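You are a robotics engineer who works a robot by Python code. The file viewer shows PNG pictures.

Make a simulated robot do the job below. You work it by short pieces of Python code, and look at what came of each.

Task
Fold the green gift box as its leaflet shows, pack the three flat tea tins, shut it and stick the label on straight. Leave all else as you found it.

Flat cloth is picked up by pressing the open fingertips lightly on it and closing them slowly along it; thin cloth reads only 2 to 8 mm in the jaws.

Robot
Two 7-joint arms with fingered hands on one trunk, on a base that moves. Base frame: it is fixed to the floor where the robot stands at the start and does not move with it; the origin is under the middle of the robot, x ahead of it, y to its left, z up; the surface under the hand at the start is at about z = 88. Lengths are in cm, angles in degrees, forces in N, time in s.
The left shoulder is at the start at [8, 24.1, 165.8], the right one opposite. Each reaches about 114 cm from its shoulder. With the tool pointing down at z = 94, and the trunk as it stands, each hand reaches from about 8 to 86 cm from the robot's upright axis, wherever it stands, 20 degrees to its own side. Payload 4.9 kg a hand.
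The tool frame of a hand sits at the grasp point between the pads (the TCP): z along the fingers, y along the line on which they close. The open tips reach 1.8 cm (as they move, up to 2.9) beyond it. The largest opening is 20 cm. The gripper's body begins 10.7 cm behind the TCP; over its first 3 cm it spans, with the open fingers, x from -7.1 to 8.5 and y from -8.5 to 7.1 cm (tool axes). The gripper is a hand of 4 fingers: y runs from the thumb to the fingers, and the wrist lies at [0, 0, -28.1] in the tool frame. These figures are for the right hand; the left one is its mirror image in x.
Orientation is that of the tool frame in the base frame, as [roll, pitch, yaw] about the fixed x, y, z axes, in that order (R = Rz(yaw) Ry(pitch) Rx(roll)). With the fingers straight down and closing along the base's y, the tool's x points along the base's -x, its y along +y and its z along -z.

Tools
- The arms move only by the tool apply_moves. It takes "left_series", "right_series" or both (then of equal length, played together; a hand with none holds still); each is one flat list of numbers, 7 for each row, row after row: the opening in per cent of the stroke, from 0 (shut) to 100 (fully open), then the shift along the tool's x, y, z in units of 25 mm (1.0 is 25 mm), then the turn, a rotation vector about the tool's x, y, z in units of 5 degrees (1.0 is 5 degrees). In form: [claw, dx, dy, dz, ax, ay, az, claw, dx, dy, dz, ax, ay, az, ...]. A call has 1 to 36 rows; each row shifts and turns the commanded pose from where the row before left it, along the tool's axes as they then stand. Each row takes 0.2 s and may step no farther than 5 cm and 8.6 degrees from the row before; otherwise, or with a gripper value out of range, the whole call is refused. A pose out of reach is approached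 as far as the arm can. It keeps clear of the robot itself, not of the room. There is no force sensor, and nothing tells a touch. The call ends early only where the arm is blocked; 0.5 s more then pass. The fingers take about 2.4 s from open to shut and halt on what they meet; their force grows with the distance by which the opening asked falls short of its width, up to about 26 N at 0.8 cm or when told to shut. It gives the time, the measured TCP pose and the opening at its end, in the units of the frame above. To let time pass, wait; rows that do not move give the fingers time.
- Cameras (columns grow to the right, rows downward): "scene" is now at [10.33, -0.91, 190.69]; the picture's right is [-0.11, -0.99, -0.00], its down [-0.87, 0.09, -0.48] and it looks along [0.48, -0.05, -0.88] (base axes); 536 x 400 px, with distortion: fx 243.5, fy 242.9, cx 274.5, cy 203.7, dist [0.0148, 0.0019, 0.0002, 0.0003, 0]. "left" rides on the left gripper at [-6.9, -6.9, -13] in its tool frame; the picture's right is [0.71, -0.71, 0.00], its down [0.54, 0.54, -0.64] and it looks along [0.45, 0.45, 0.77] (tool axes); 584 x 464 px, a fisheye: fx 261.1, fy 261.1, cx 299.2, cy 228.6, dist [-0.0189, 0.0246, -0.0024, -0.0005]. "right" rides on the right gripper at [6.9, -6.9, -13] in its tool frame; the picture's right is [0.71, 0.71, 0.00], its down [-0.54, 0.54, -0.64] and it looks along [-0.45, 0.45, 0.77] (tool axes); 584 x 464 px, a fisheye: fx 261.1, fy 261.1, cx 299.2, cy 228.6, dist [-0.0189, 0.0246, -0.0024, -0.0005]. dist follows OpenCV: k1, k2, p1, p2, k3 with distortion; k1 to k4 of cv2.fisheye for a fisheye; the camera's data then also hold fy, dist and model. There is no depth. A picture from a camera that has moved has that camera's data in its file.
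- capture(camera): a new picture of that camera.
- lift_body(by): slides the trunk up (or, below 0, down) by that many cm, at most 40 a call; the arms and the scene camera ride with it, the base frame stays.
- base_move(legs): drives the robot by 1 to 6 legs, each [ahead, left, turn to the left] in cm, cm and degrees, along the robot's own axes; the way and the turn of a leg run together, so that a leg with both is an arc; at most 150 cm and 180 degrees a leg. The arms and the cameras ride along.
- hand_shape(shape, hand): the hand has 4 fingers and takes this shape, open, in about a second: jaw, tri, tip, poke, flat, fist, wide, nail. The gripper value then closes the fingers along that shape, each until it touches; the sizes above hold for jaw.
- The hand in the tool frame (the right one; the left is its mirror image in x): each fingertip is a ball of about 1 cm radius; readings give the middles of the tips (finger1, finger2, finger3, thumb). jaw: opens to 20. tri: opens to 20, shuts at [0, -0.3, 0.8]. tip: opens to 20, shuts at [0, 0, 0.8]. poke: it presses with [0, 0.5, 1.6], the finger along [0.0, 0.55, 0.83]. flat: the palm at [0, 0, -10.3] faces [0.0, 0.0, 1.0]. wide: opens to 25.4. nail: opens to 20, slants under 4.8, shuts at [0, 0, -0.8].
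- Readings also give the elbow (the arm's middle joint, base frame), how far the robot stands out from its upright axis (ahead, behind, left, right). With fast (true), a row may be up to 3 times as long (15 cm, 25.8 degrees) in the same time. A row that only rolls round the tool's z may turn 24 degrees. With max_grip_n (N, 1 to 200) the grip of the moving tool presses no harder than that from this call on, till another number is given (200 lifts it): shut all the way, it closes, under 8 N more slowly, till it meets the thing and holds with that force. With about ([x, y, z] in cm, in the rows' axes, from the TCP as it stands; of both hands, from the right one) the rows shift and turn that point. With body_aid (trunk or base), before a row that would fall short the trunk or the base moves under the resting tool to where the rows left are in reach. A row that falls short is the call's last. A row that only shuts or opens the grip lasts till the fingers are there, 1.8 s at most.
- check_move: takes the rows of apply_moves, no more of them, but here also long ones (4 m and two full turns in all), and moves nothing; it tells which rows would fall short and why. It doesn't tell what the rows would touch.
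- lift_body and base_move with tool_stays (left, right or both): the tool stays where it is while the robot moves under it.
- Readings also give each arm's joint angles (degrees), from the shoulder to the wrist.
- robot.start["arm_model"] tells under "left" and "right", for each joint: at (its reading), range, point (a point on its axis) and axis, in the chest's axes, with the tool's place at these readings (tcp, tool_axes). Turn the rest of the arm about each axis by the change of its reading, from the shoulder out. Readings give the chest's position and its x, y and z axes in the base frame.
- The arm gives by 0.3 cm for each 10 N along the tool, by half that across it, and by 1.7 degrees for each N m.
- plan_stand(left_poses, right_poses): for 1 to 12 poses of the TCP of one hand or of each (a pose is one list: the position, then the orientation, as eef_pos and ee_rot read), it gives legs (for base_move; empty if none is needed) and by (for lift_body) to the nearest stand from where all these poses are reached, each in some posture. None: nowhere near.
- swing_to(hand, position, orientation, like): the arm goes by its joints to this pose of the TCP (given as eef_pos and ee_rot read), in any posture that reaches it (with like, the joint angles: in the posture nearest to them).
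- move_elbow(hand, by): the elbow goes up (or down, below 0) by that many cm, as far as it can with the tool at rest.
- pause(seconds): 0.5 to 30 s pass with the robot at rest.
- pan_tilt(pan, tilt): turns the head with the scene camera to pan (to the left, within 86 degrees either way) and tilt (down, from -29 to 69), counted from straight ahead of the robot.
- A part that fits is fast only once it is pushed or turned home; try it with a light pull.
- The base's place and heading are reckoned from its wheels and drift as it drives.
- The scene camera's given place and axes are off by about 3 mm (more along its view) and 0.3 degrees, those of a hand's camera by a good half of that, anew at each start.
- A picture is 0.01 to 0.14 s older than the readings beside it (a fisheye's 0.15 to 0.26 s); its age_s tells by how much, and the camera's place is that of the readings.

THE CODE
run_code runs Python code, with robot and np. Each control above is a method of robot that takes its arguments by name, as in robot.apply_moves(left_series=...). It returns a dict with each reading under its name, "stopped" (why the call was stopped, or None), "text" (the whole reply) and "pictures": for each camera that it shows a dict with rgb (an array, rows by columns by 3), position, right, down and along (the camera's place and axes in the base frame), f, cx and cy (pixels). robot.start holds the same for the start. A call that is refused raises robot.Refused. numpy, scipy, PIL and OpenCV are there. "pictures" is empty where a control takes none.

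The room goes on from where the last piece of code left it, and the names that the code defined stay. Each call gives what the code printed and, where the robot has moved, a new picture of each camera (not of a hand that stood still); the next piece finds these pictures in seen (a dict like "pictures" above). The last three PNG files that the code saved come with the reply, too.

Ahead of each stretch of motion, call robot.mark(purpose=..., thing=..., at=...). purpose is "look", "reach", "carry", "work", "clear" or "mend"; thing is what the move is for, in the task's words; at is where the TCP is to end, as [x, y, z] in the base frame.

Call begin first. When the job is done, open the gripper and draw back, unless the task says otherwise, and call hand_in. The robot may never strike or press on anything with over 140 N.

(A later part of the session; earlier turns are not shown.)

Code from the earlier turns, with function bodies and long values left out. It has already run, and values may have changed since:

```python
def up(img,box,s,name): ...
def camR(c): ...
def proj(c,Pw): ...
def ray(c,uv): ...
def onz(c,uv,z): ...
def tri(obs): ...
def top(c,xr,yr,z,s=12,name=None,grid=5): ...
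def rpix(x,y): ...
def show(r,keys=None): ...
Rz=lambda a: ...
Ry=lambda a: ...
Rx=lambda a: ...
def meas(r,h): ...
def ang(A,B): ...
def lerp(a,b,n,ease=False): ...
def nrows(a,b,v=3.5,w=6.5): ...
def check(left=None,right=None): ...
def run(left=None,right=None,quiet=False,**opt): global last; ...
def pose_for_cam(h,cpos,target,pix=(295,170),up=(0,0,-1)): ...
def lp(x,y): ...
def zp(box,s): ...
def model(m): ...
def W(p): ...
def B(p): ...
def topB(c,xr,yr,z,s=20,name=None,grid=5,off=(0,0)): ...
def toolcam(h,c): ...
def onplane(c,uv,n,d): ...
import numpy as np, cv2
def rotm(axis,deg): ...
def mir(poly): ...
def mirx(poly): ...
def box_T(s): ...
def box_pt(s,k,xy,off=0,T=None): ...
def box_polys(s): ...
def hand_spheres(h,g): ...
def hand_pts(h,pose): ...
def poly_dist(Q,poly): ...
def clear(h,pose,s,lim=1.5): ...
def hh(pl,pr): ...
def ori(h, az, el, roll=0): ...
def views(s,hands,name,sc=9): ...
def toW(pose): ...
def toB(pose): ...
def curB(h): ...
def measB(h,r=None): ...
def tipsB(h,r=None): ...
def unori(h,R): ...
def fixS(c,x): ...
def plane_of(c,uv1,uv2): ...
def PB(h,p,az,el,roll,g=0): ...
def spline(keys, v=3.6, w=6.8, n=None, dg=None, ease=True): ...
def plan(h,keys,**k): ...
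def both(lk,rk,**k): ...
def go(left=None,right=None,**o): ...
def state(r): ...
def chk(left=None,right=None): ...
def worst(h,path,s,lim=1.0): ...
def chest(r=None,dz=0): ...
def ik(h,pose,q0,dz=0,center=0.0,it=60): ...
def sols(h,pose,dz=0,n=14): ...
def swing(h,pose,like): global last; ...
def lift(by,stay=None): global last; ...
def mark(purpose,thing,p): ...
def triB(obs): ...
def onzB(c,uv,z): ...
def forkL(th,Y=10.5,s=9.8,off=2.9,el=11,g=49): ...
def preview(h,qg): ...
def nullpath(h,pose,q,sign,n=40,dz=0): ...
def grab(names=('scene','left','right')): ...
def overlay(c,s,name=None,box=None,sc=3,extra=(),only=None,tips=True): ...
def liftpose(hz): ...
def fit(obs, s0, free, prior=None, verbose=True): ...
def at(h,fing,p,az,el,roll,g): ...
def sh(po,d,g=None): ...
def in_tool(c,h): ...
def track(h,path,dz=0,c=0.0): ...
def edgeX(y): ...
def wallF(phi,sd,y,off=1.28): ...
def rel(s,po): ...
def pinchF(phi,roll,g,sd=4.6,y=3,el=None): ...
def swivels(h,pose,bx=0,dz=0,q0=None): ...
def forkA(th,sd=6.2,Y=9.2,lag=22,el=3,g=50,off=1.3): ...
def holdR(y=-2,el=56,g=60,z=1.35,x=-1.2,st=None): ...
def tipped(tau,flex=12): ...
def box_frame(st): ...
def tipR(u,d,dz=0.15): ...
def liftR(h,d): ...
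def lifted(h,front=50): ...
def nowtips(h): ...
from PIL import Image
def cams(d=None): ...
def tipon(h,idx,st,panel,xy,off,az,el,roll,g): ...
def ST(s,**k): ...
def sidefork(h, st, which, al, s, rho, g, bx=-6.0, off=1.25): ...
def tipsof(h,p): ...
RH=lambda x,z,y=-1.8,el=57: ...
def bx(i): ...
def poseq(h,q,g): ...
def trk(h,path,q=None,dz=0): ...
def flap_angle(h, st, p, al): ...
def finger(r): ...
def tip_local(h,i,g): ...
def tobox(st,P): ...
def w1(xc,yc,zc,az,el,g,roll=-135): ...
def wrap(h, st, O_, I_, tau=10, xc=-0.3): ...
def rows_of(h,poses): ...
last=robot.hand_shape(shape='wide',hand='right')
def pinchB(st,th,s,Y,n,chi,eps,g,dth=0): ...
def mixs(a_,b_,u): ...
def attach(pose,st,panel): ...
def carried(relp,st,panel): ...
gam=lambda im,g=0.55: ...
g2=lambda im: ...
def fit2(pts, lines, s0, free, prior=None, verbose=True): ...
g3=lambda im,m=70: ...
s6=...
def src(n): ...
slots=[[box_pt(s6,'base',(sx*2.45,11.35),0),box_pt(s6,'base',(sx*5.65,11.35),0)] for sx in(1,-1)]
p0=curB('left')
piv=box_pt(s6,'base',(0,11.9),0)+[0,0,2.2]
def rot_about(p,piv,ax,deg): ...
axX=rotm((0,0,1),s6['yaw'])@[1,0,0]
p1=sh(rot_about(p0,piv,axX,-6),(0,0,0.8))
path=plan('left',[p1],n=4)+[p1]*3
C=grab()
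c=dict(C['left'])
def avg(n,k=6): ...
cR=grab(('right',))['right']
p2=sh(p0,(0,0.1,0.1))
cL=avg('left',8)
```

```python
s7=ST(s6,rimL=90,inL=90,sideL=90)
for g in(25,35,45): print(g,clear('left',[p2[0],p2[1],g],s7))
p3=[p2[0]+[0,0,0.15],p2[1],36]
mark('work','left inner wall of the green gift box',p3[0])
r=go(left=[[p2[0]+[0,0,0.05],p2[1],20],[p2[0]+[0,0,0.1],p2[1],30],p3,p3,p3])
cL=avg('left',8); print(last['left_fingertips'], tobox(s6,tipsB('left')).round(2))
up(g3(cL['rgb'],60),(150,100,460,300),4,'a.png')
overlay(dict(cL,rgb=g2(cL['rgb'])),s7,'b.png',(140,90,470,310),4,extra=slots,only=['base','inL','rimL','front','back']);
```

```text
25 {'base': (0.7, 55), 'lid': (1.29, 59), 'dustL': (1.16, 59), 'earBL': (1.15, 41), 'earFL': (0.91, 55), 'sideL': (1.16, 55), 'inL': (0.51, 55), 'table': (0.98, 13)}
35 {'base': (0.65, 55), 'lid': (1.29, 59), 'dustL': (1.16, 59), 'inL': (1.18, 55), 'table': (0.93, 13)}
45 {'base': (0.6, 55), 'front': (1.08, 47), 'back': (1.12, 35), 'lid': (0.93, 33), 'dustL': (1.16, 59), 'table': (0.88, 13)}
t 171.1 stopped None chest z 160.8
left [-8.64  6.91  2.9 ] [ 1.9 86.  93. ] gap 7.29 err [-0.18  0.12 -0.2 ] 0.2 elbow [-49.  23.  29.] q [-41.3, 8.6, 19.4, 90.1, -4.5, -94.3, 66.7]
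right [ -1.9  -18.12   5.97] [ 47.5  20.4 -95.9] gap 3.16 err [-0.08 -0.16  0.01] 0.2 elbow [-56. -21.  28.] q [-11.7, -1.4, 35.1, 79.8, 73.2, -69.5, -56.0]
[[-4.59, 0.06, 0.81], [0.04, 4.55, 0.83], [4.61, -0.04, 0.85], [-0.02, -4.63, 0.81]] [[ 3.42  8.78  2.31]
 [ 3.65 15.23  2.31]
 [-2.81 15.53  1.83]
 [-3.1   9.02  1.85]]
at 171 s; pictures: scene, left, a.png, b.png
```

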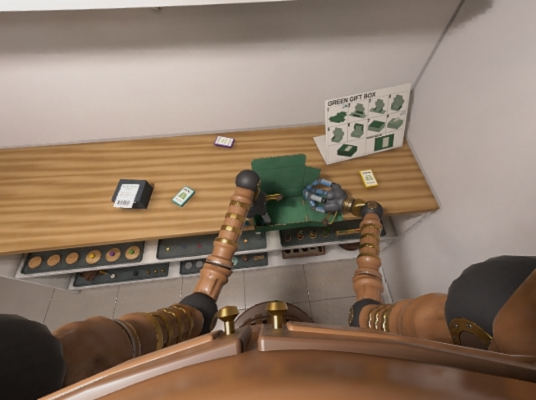

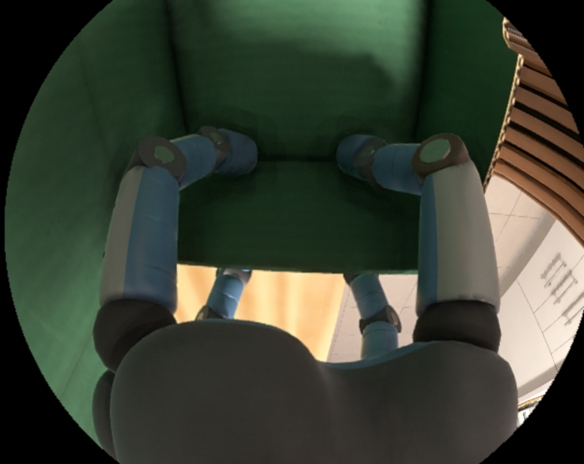

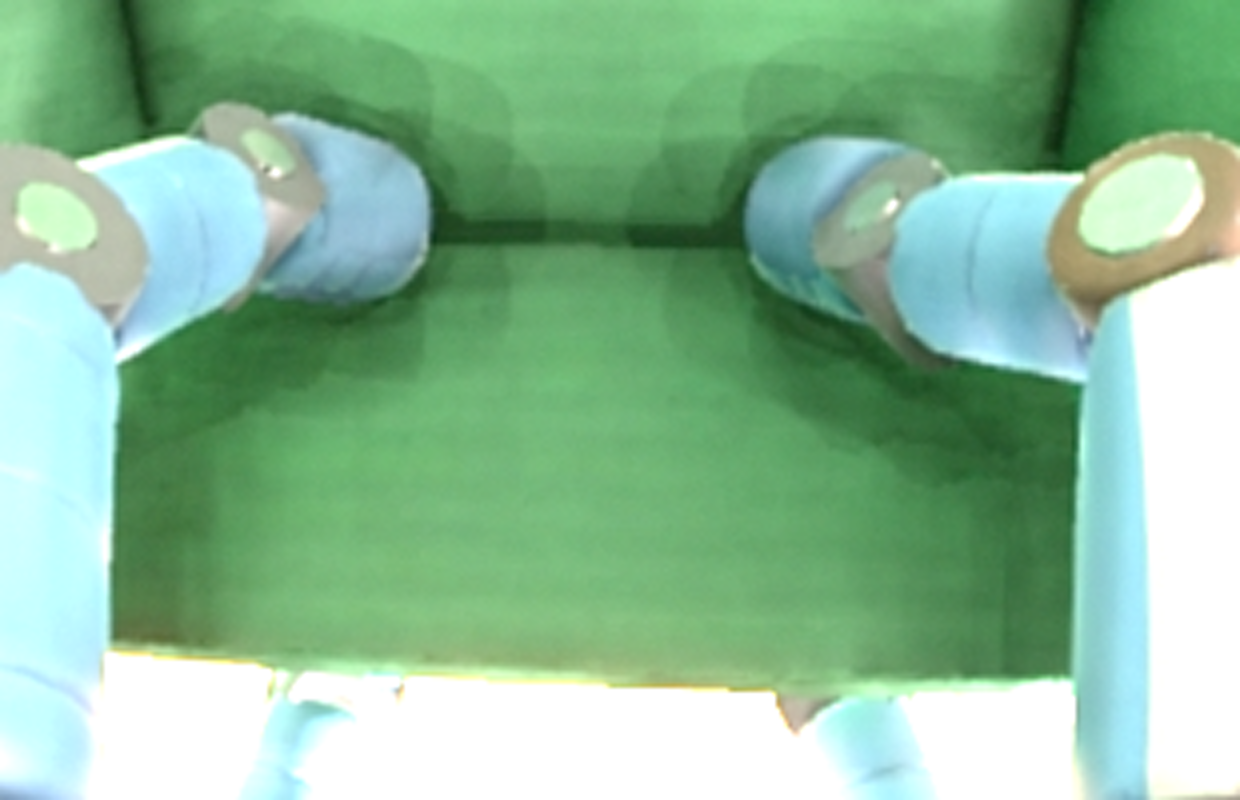

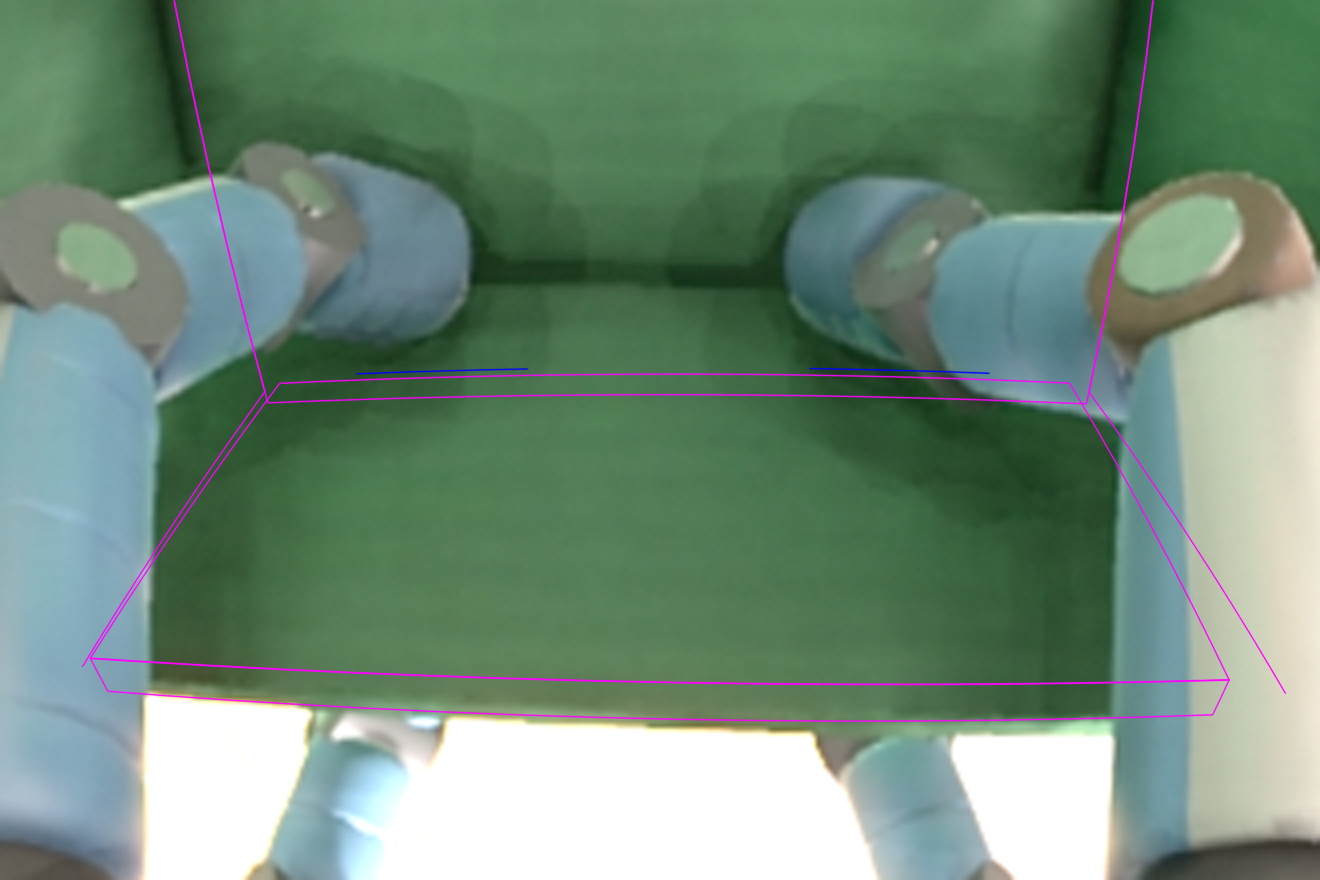

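```python
c=dict(cL); c['rgb']=g3(c['rgb'],70)
box=(190,105,410,215); sc=6
im=overlay(c,None,None,box,sc)
for T,col in((tipsB('left'),(255,0,0)),):
    for t in T:
        uv=(proj(c,W(t))-box[:2]+.5)*sc-.5; d=np.linalg.norm(W(t)-c['position'])
        cv2.circle(im,tuple(int(round(v)) for v in uv),int(261*1.0/d*sc),col,1,cv2.LINE_AA); cv2.drawMarker(im,tuple(int(round(v)) for v in uv),col,0,9,1)
Image.fromarray(im).save('a.png')
for z in(0.3,0.6,0.9): print(z,tobox(s6,onzB(cL,(300,161),z)).round(2))
cR=avg('right',3); cS=avg('scene',4)
up(gam(cR['rgb'],0.6),(230,0,520,90),5,'b.png')
overlay(dict(cS,rgb=gam(cS['rgb'],0.7)),s7,'c.png',(225,140,375,250),8);
print([k for k in last.keys()])
```

```text
0.3 [0.36 9.74 0.3 ]
0.6 [0.34 9.59 0.6 ]
0.9 [0.31 9.45 0.9 ]
['stopped', 'text', 'time_s', 'left_eef_pos', 'left_ee_rot', 'left_finger_gap', 'left_shape', 'left_fingertips', 'left_joint angles', 'left_elbow', 'right_eef_pos', 'right_ee_rot', 'right_finger_gap', 'right_shape', 'right_fingertips', 'right_joint angles', 'right_elbow', "left joints allow a turn about the tool's z of", 'trunk travel left (down, up)', 'robot x, y, heading', 'stands out', 'chest position', 'chest axes', 'head pan, tilt', 'pictures']
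at 171 s; pictures: a.png, b.png, c.png
```

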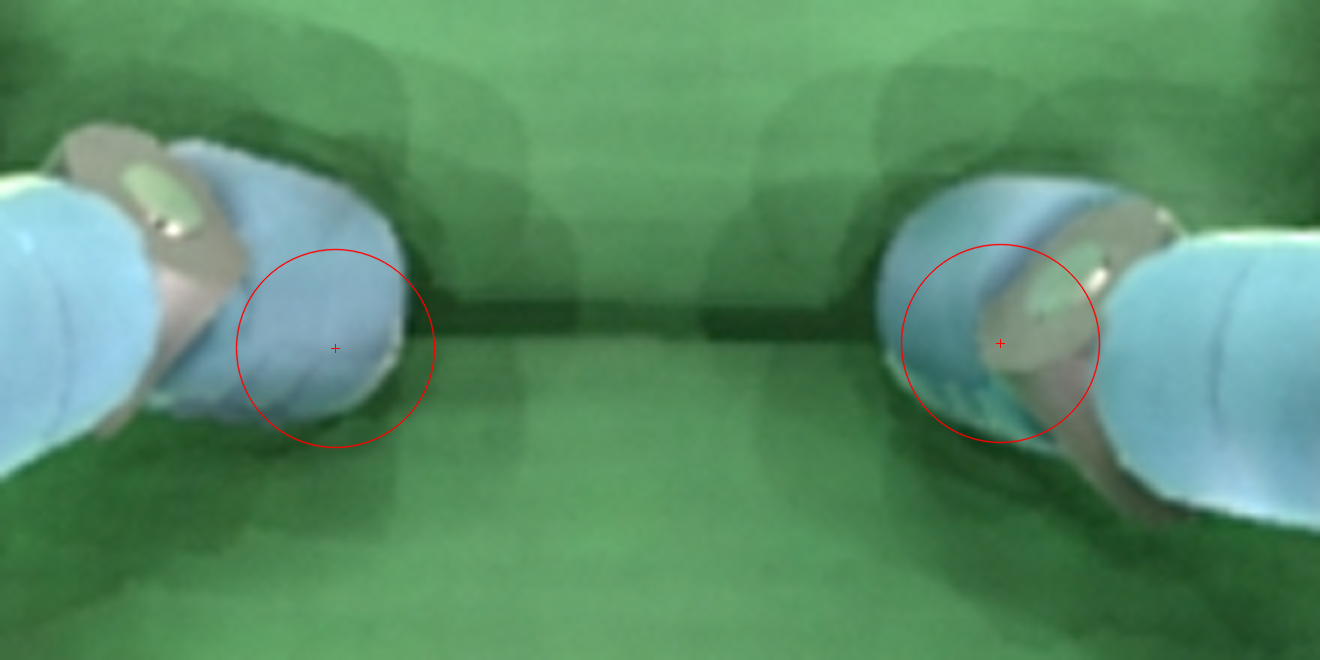

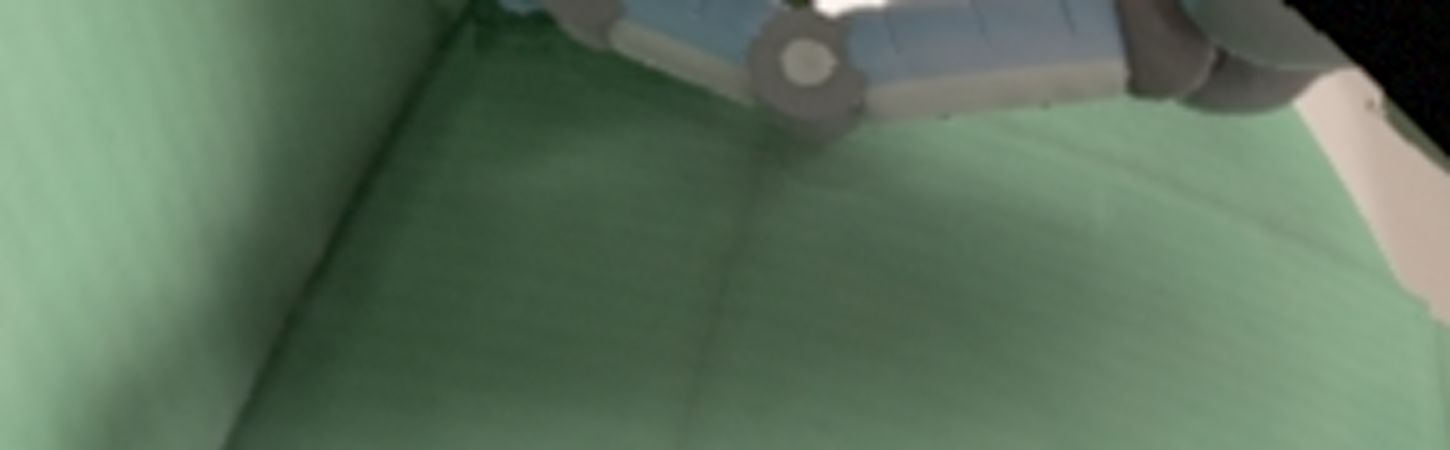

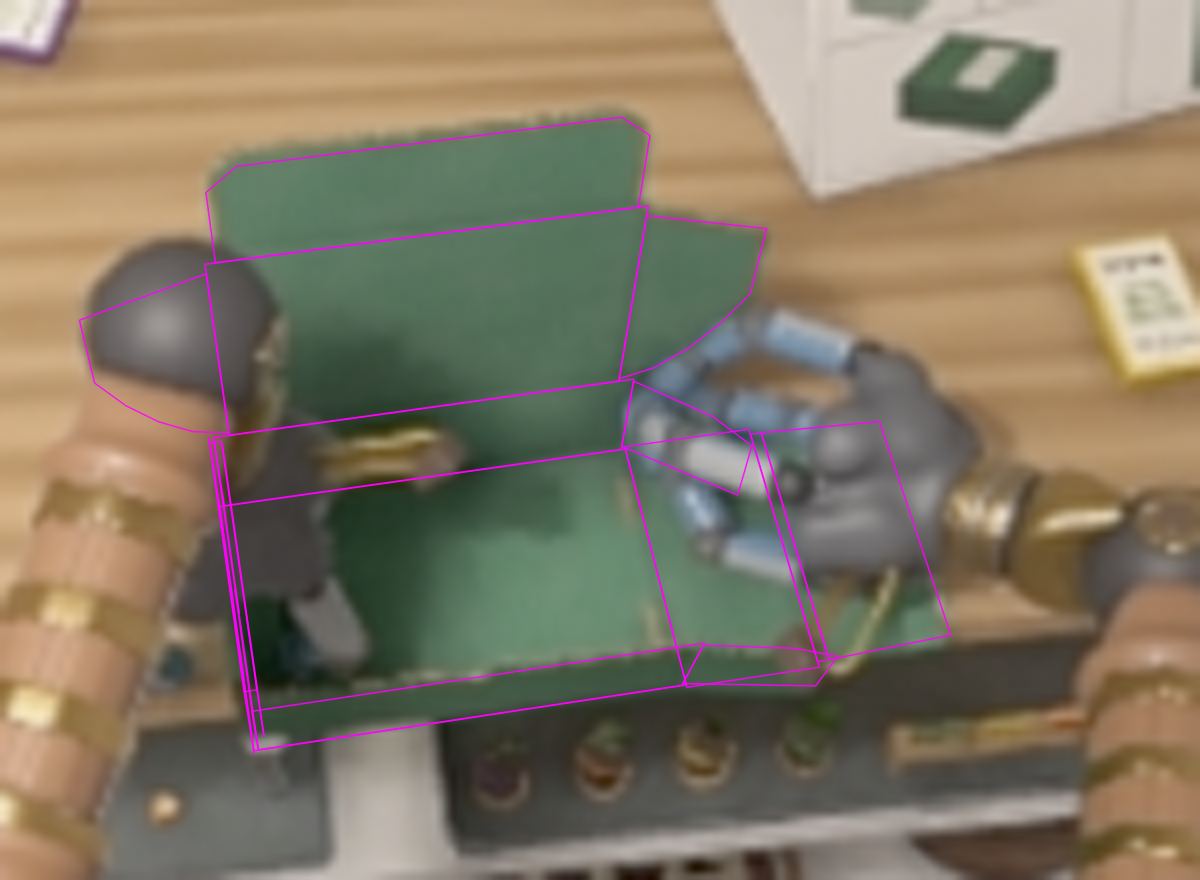

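```python
import linecache
ks=[k for k in linecache.cache if not k.startswith('/')]
s7=ST(s7,x=s6['x']+0.3)
q0=[p0[0]+[0.25,-0.5,-0.15],p0[1],0]
print(tobox(s7,tipsof('left',[q0[0],q0[1],36])).round(2)); print(tobox(s7,tipsof('left',[q0[0],q0[1],11])).round(2))
piv=box_pt(s7,'base',(0,11.7),0)+[0,0,0.8]
q1=sh(rot_about(q0,piv,axX,-7),(0,0,0.35)); q2=sh(rot_about(q0,piv,axX,3),(0,0,0.25))
path=[[p3[0]*.5+q0[0]*.5,q0[1],28],[q0[0],q0[1],18],[q0[0],q0[1],8],q0,q0]+spline([q0,q1],n=3)+[q1,q1]+spline([q1,q2],n=4)+[q2]+spline([q2,sh(q0,(0,0,0.1))],n=2)
mark('work','left inner wall of the green gift box',q0[0])
r=go(left=path,max_grip_n=200)
cL=avg('left',8); print(last['left_fingertips'], tobox(s6,tipsB('left')).round(2))
print(np.round(cL['rgb'][175:210,297:308].mean(1)[:,1],1))
up(g3(cL['rgb'],50),(170,130,440,310),5,'a.png')
overlay(dict(cL,rgb=g2(cL['rgb'])),s7,'b.png',(140,90,470,310),4,extra=slots,only=['base','inL','rimL','front','back']);
```

```text
[[ 3.49  8.01  2.13]
 [ 3.81 14.51  2.13]
 [-2.68 14.82  1.67]
 [-2.99  8.32  1.67]]
[[ 1.82  9.86  2.  ]
 [ 1.96 12.83  2.  ]
 [-1.   12.97  1.8 ]
 [-1.14 10.    1.8 ]]
t 175.6 stopped None chest z 160.8
left [-8.34  6.39  2.31] [ 2.8 85.6 93.7] gap 4.64 err [-0.13  0.2  -0.49] 0.5 elbow [-49.  23.  29.] q [-41.1, 9.1, 18.8, 88.9, -4.8, -93.4, 67.2]
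right [ -1.89 -18.17   5.97] [ 47.4  20.2 -95.9] gap 3.23 err [-0.07 -0.22  0.01] 0.4 elbow [-56. -21.  28.] q [-11.7, -1.4, 35.2, 79.7, 73.4, -69.5, -56.1]
[[-1.42, -0.31, -0.15], [0.32, 1.27, -0.01], [1.31, 0.04, -0.12], [0.03, -2.02, -0.08]] [[ 1.24 10.36  2.51]
 [ 1.24 12.71  2.38]
 [-0.33 12.61  2.37]
 [-0.98 10.28  2.27]]
[14.6 15.6 16.9 18.5 19.7 21.5 23.1 23.9 24.  23.6 22.7 22.  21.6 21.1
 19.8 19.2 18.8 18.5 18.2 17.8 17.4 17.1 16.8 17.4 18.5 18.8 18.3 17.3
 16.1 14.8 13.6 13.2 13.5 14.8 16.8]
at 176 s; pictures: scene, left, a.png, b.png
```

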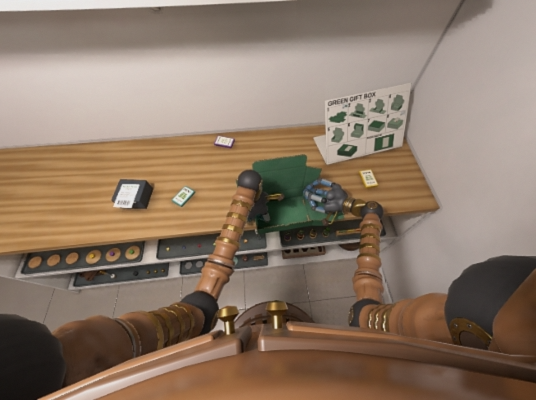

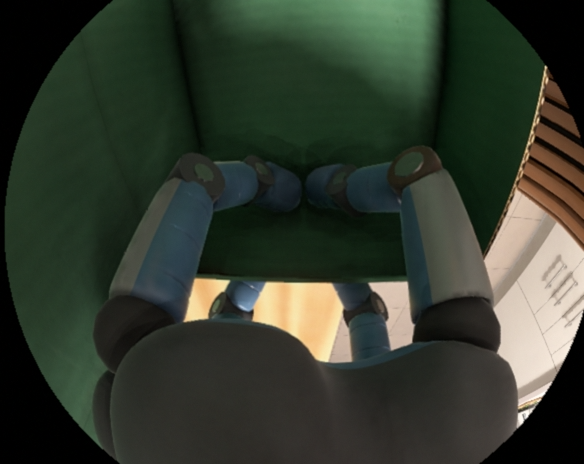

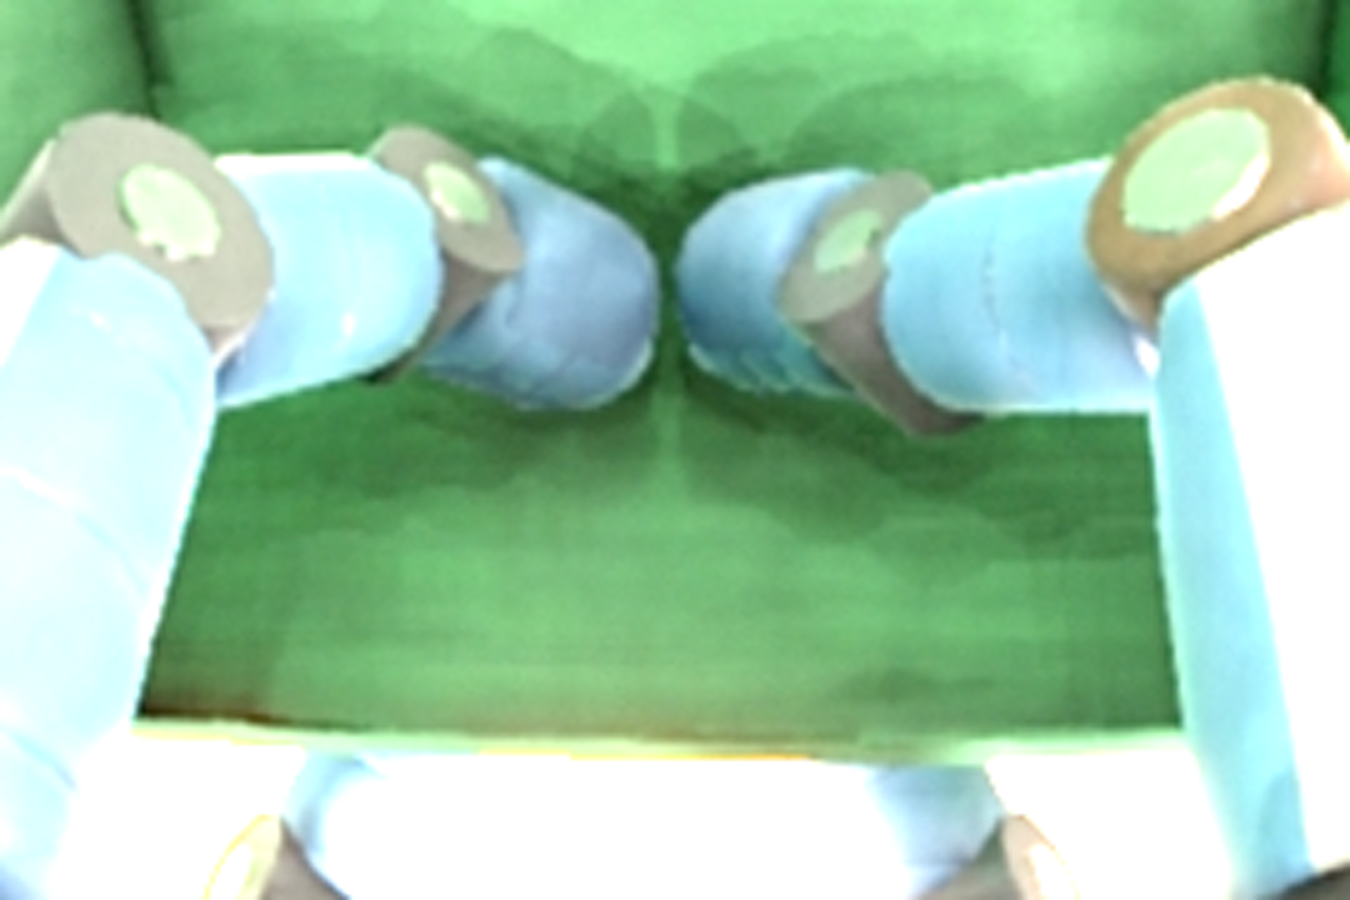

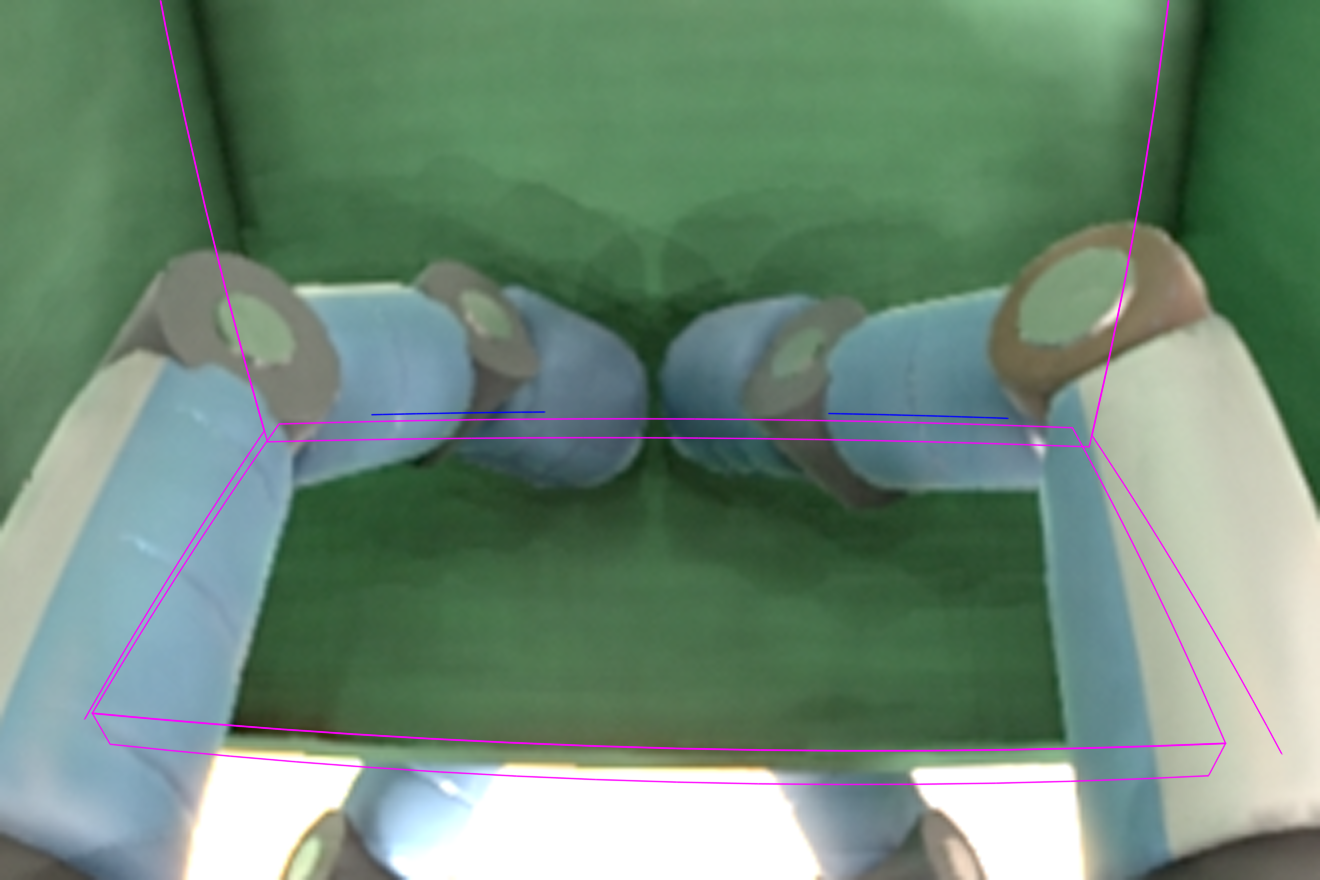

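```python
p3=[q0[0]+[0,0.1,0.35],q0[1],36]
mark('clear','left inner wall of the green gift box',p3[0])
r=go(left=[[q0[0]+[0,0,0.1],q0[1],14],[q0[0]+[0,0.05,0.2],q0[1],26],p3,p3])
cL=avg('left',8); print(last['left_fingertips'], tobox(s6,tipsB('left')).round(2))
up(g3(cL['rgb'],60),(150,100,460,300),4,'a.png')
overlay(dict(cL,rgb=g2(cL['rgb'])),s7,'b.png',(140,90,470,310),4,extra=slots,only=['base','inL','rimL','front','back']);
```

```text
t 176.9 stopped None chest z 160.81
left [-8.19  6.43  2.74] [ 2.  85.7 92.8] gap 7.56 err [ 0.02  0.14 -0.31] 0.4 elbow [-49.  23.  30.] q [-41.1, 9.0, 18.8, 89.5, -4.7, -93.9, 67.2]
right [ -1.96 -18.1    5.93] [ 47.6  20.4 -96. ] gap 3.27 err [-0.15 -0.15 -0.03] 0.2 elbow [-56. -21.  28.] q [-11.8, -1.4, 35.1, 79.9, 73.2, -69.4, -56.0]
[[-4.22, -0.12, 0.66], [0.14, 3.89, 0.62], [4.02, -0.01, 0.61], [-0.05, -4.77, 0.68]] [[ 3.48  8.45  2.29]
 [ 3.5  14.37  2.33]
 [-1.98 14.62  1.93]
 [-2.74  8.4   1.8 ]]
at 177 s; pictures: scene, left, a.png, b.png
```

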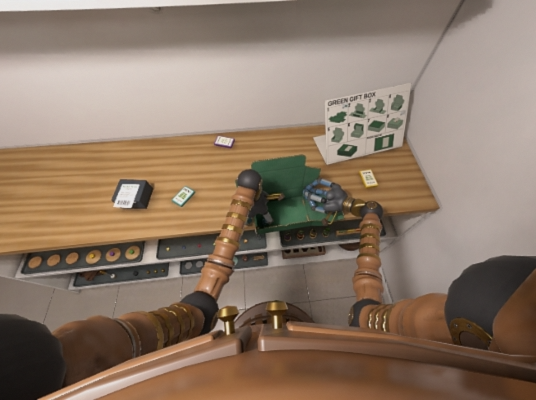

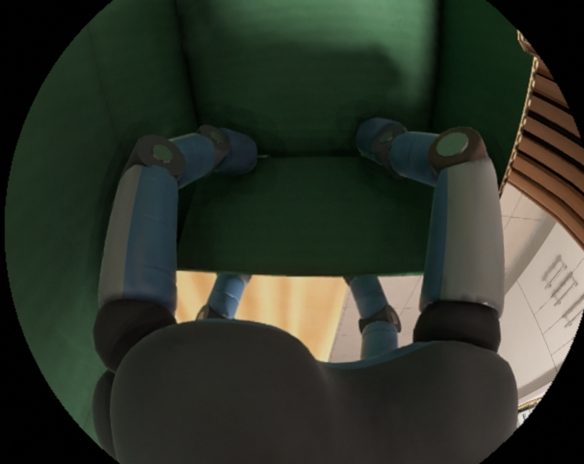

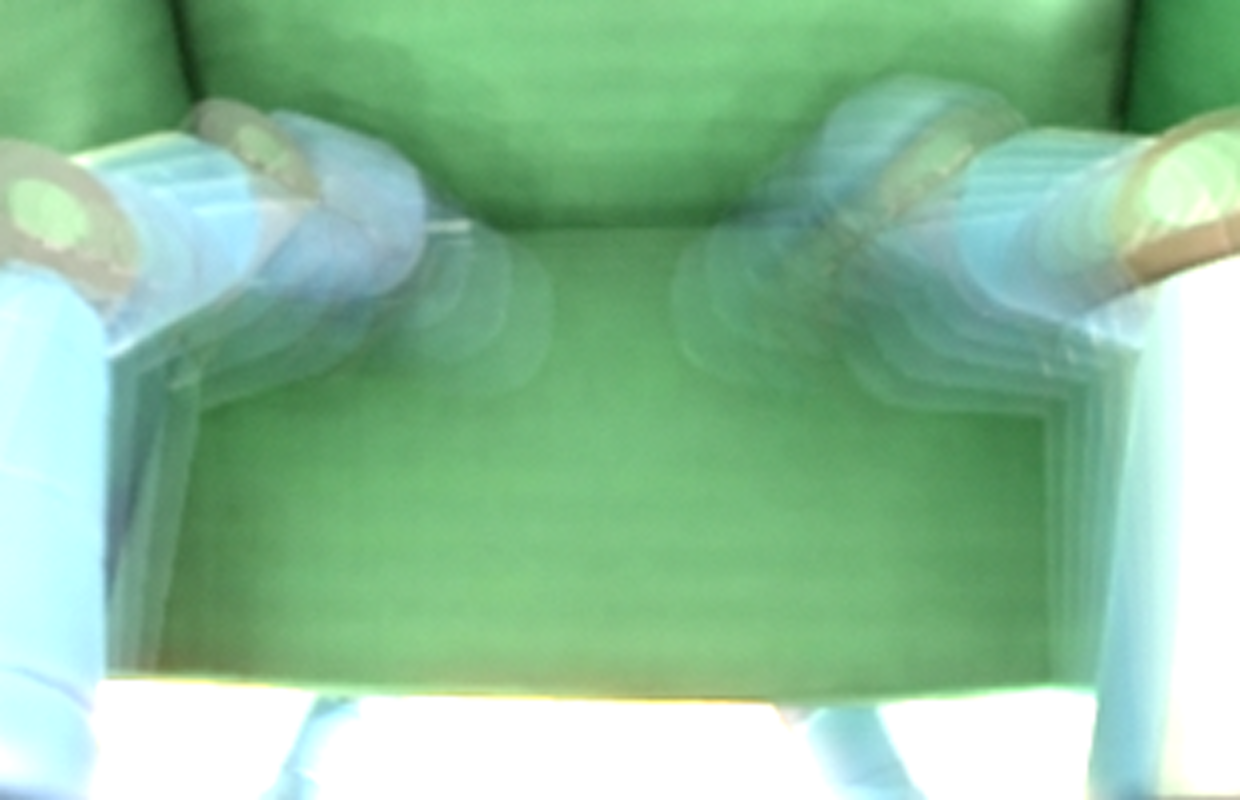

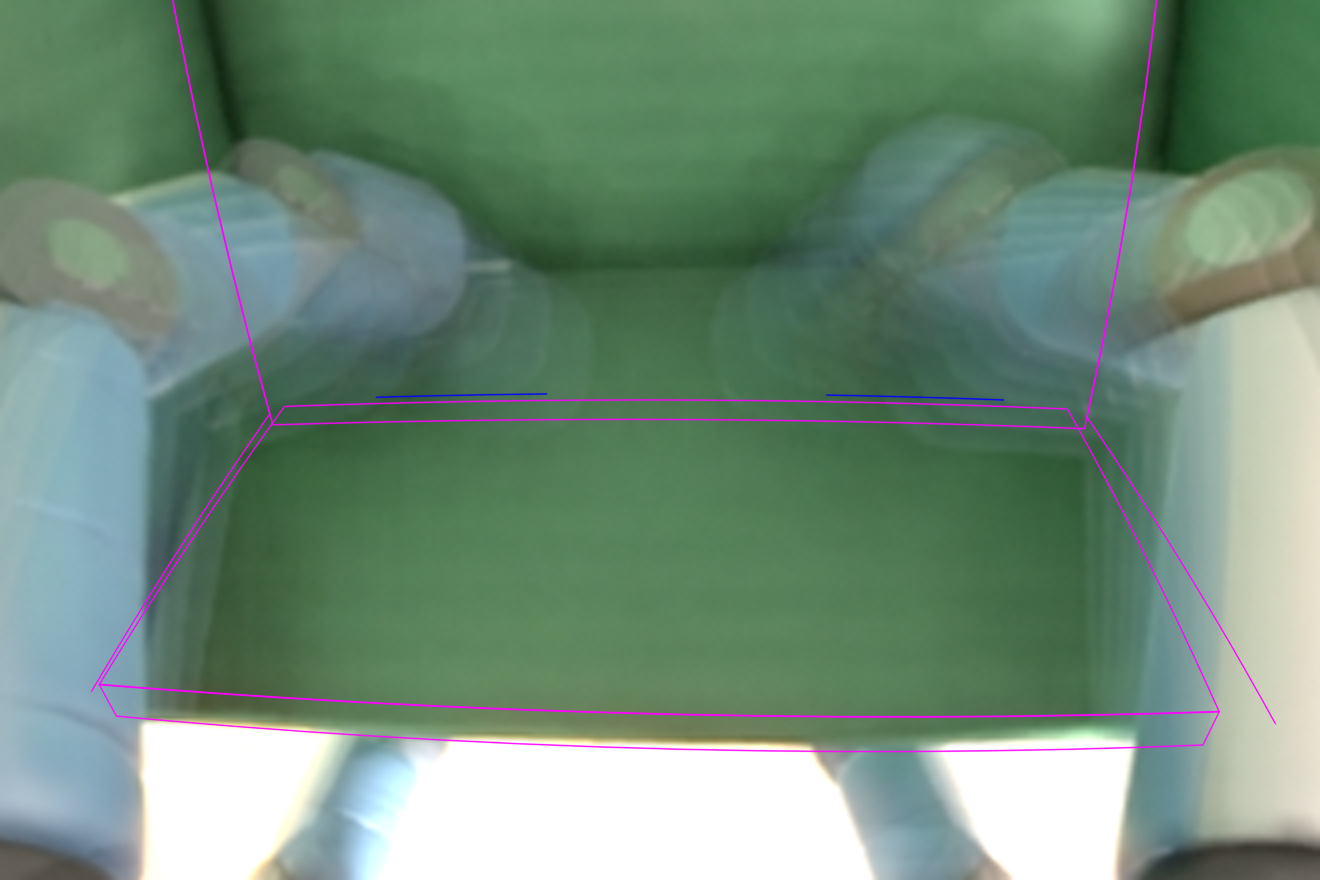

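```python
cL=avg('left',10); print(tobox(s6,nowtips('left')).round(2))
up(g3(cL['rgb'],55),(160,100,450,300),5,'a.png')
up(g3(cL['rgb'],45),(230,125,390,185),9,'b.png')
for z in(0.3,0.6,0.9): print(z,tobox(s6,onzB(cL,(300,157),z)).round(2))
cR=avg('right',4)
overlay(dict(cR,rgb=gam(cR['rgb'])),s7,'c.png',None,2,extra=[[box_pt(s7,'base',(sx*2.45,-11.35),0),box_pt(s7,'base',(sx*5.65,-11.35),0)] for sx in(1,-1)]);
```

```text
[[ 4.62  7.44  2.1 ]
 [ 4.73 15.18  2.1 ]
 [-2.84 15.55  1.6 ]
 [-2.76  8.5   1.8 ]]
0.3 [0.64 8.93 0.3 ]
0.6 [0.62 8.8  0.6 ]
0.9 [0.59 8.66 0.9 ]
at 178 s; pictures: scene, a.png, b.png, c.png
```

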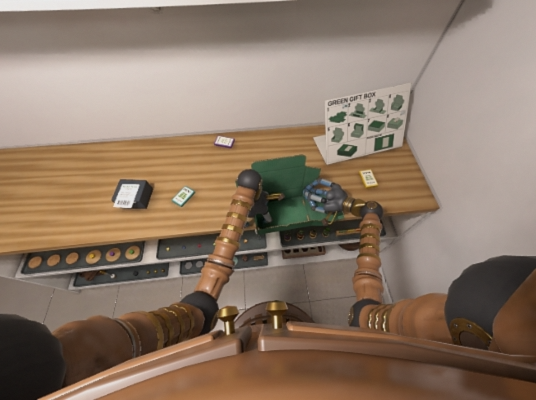

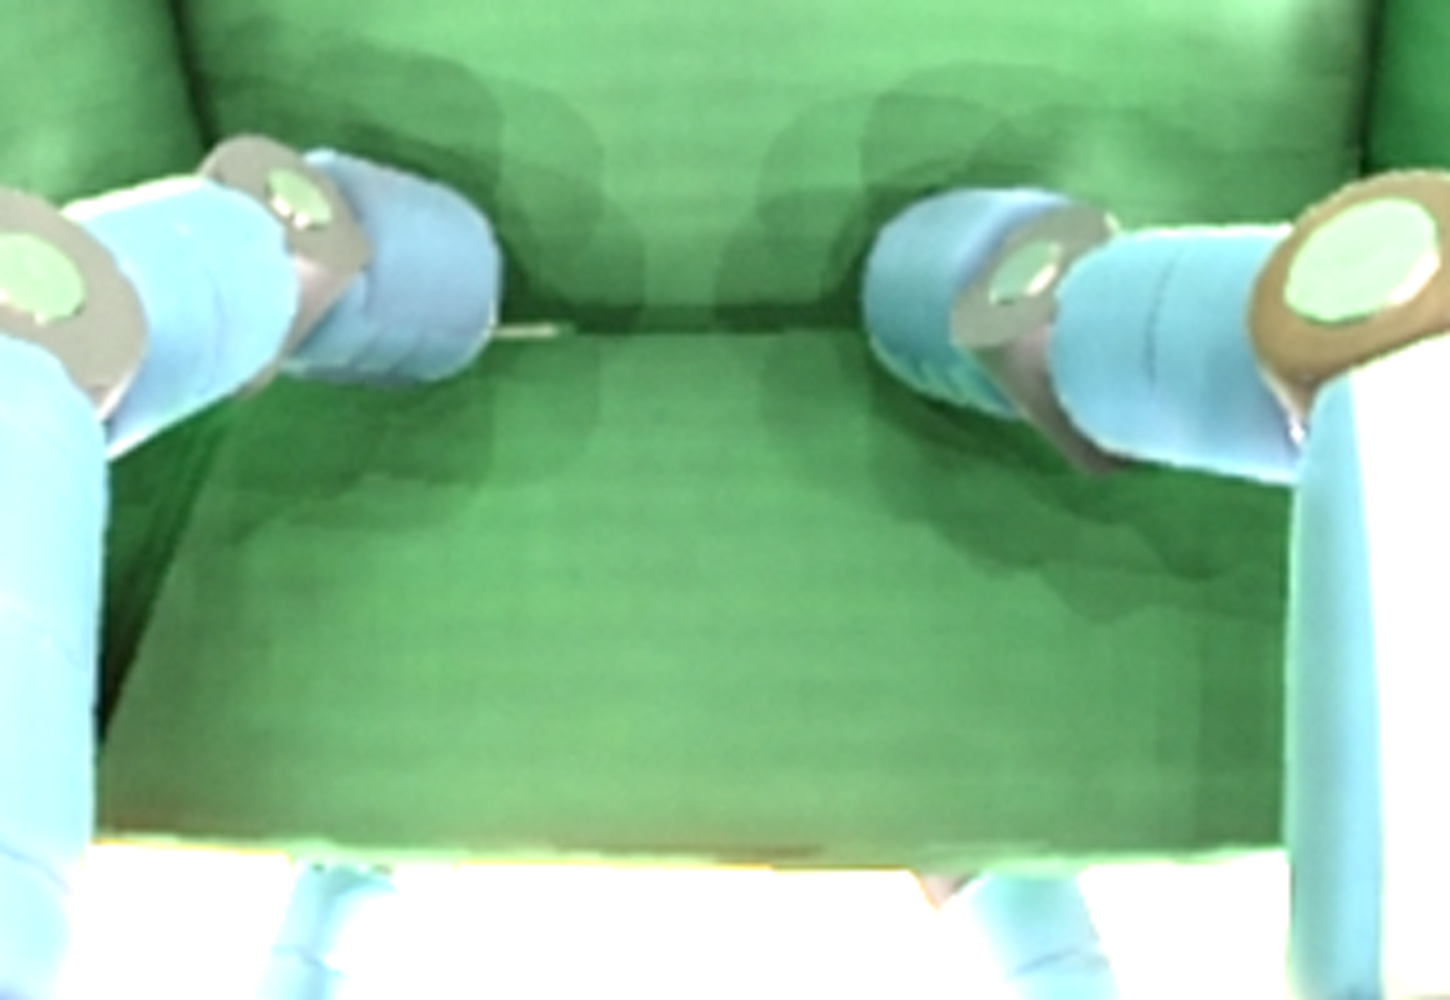

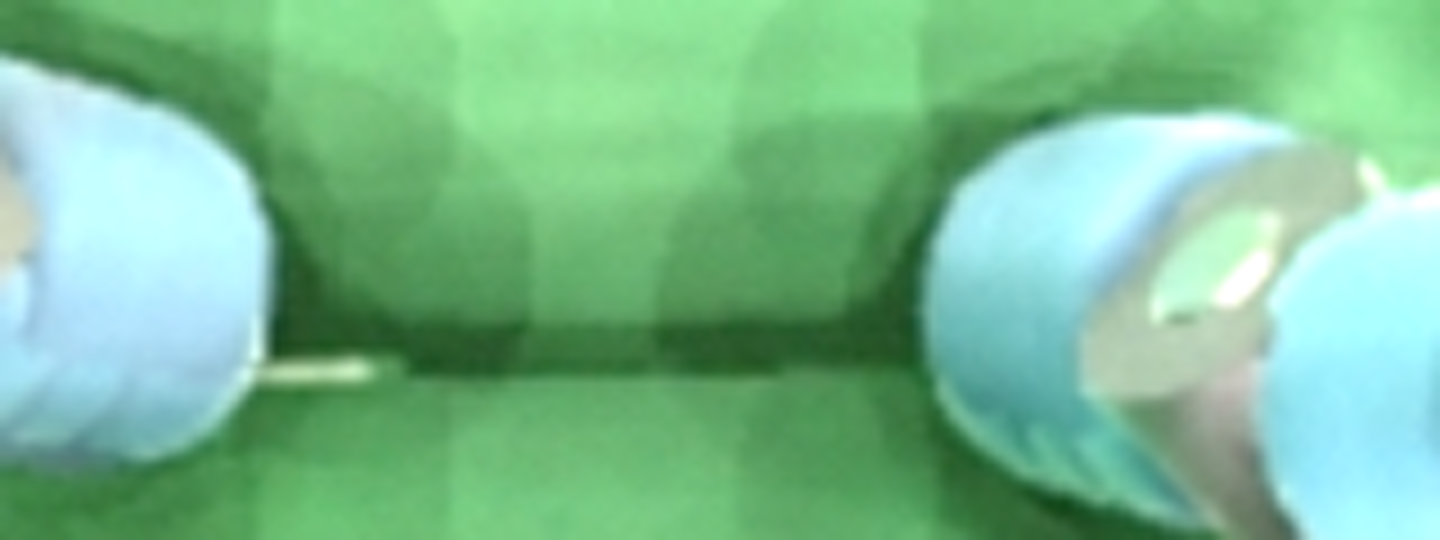

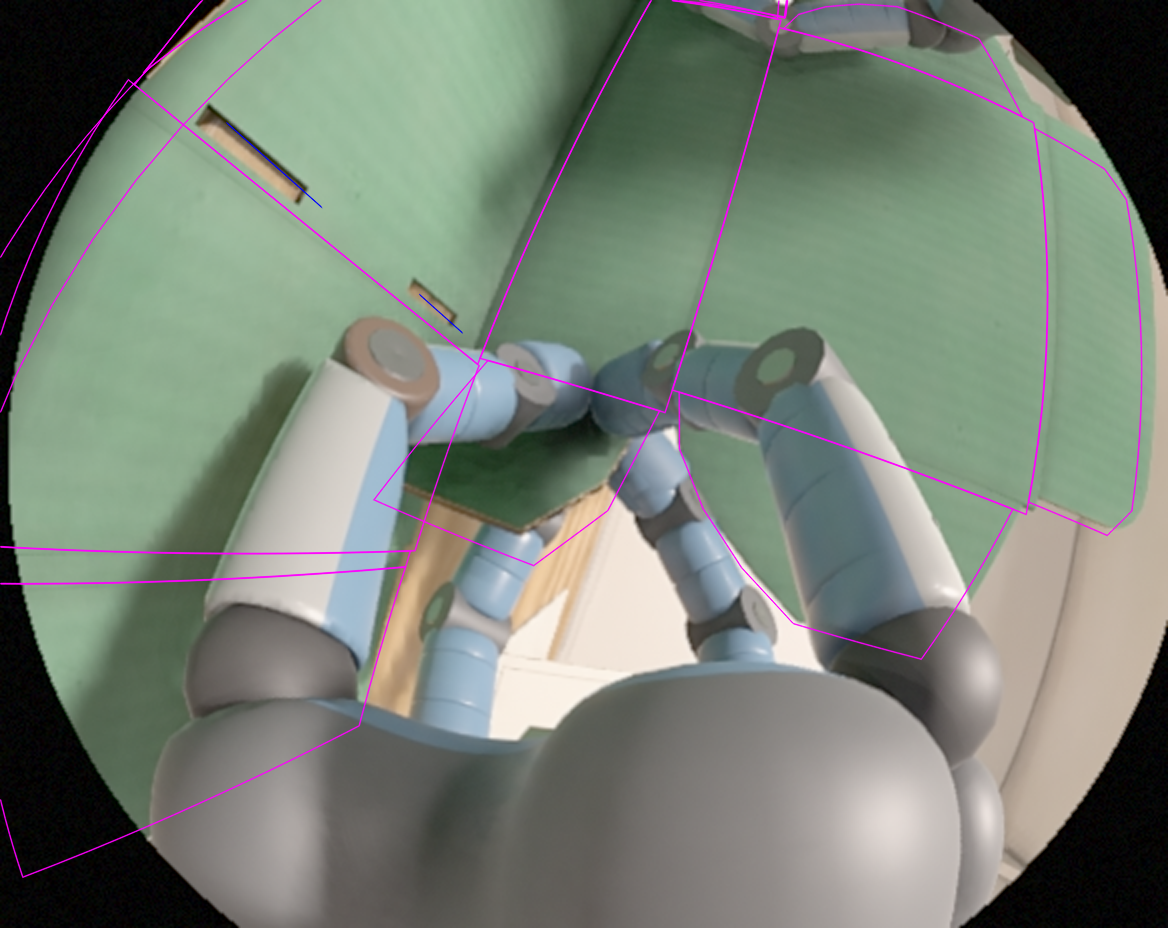

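```python
print(np.round(cL['rgb'][160:172,261:269].mean(1),1))
print(np.round(cL['rgb'][156:172,285:300].mean(1),1))
for u in(258,271,274): print(u,tobox(s6,onzB(cL,(u,166),0.8)).round(2))
print(tobox(s6,B(cL['position'])).round(2))
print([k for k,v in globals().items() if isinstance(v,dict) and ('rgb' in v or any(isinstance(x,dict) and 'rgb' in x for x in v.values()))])
import os; print(os.listdir('.'))
up(g3(cL['rgb'],70),(245,150,295,180),24,'a.png')
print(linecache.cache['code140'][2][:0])
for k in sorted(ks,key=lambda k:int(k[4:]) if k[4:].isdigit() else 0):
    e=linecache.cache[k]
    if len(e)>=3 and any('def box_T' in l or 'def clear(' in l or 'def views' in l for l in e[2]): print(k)
```

```text
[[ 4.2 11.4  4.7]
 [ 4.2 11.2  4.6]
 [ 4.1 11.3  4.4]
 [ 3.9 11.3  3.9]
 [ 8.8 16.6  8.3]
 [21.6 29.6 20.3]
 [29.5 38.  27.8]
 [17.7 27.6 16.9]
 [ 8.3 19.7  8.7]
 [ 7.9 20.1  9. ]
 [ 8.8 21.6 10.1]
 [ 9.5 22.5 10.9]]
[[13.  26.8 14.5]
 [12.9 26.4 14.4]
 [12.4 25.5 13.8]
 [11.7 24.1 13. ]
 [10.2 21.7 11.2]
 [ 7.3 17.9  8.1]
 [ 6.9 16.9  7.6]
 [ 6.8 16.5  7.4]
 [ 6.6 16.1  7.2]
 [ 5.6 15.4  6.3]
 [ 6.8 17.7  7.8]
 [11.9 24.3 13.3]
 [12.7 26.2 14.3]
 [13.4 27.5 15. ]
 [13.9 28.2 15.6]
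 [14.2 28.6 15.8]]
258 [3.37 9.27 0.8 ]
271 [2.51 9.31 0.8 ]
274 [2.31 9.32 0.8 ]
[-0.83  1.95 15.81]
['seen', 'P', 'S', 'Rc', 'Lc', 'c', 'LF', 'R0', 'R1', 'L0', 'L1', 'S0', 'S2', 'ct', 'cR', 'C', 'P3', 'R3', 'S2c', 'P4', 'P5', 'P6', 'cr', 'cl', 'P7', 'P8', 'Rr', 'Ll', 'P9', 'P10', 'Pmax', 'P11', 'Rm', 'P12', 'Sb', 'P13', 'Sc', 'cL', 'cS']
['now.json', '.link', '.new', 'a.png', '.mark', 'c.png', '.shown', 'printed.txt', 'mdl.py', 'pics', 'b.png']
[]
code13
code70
at 178 s; pictures: a.png
```

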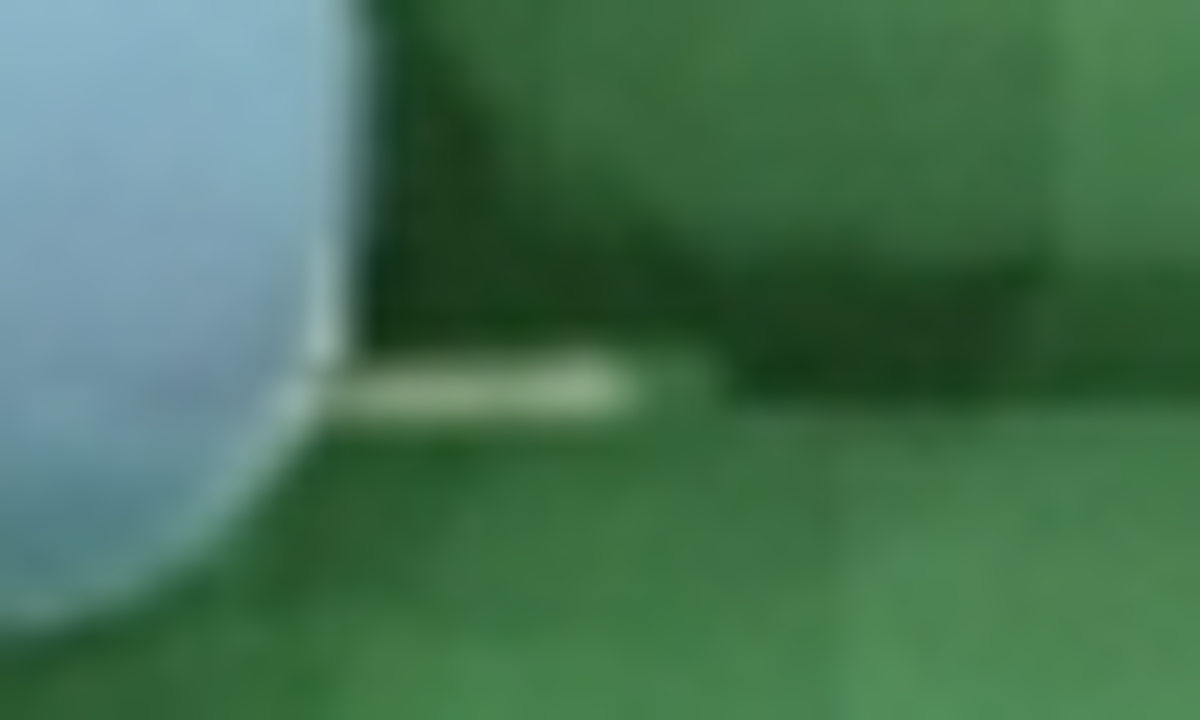

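```python
names=['P','P3','P4','P5','P6','P7','P8','P9','P10','P11','P12','P13','L0','L1','Ll','cl','Lc','R0','R1','R3','Rr','Rm','cr','Rc']
tiles=[]
for n in names:
    v=globals()[n]
    items=[(n,v)] if 'rgb' in v else [(n+k[0],x) for k,x in v.items() if k!='scene']
    for nm,x in items:
        if x['rgb'].shape[0]!=464: continue
        t=cv2.resize(gam(x['rgb']),(292,232)); cv2.putText(t,nm,(4,16),0,0.6,(255,255,0),2); tiles.append(t)
while len(tiles)%6: tiles.append(np.zeros_like(tiles[0]))
Image.fromarray(np.vstack([np.hstack(tiles[i:i+6]) for i in range(0,len(tiles),6)])).save('a.png')
print(len(tiles))
```

```text
36
at 178 s; pictures: a.png
```

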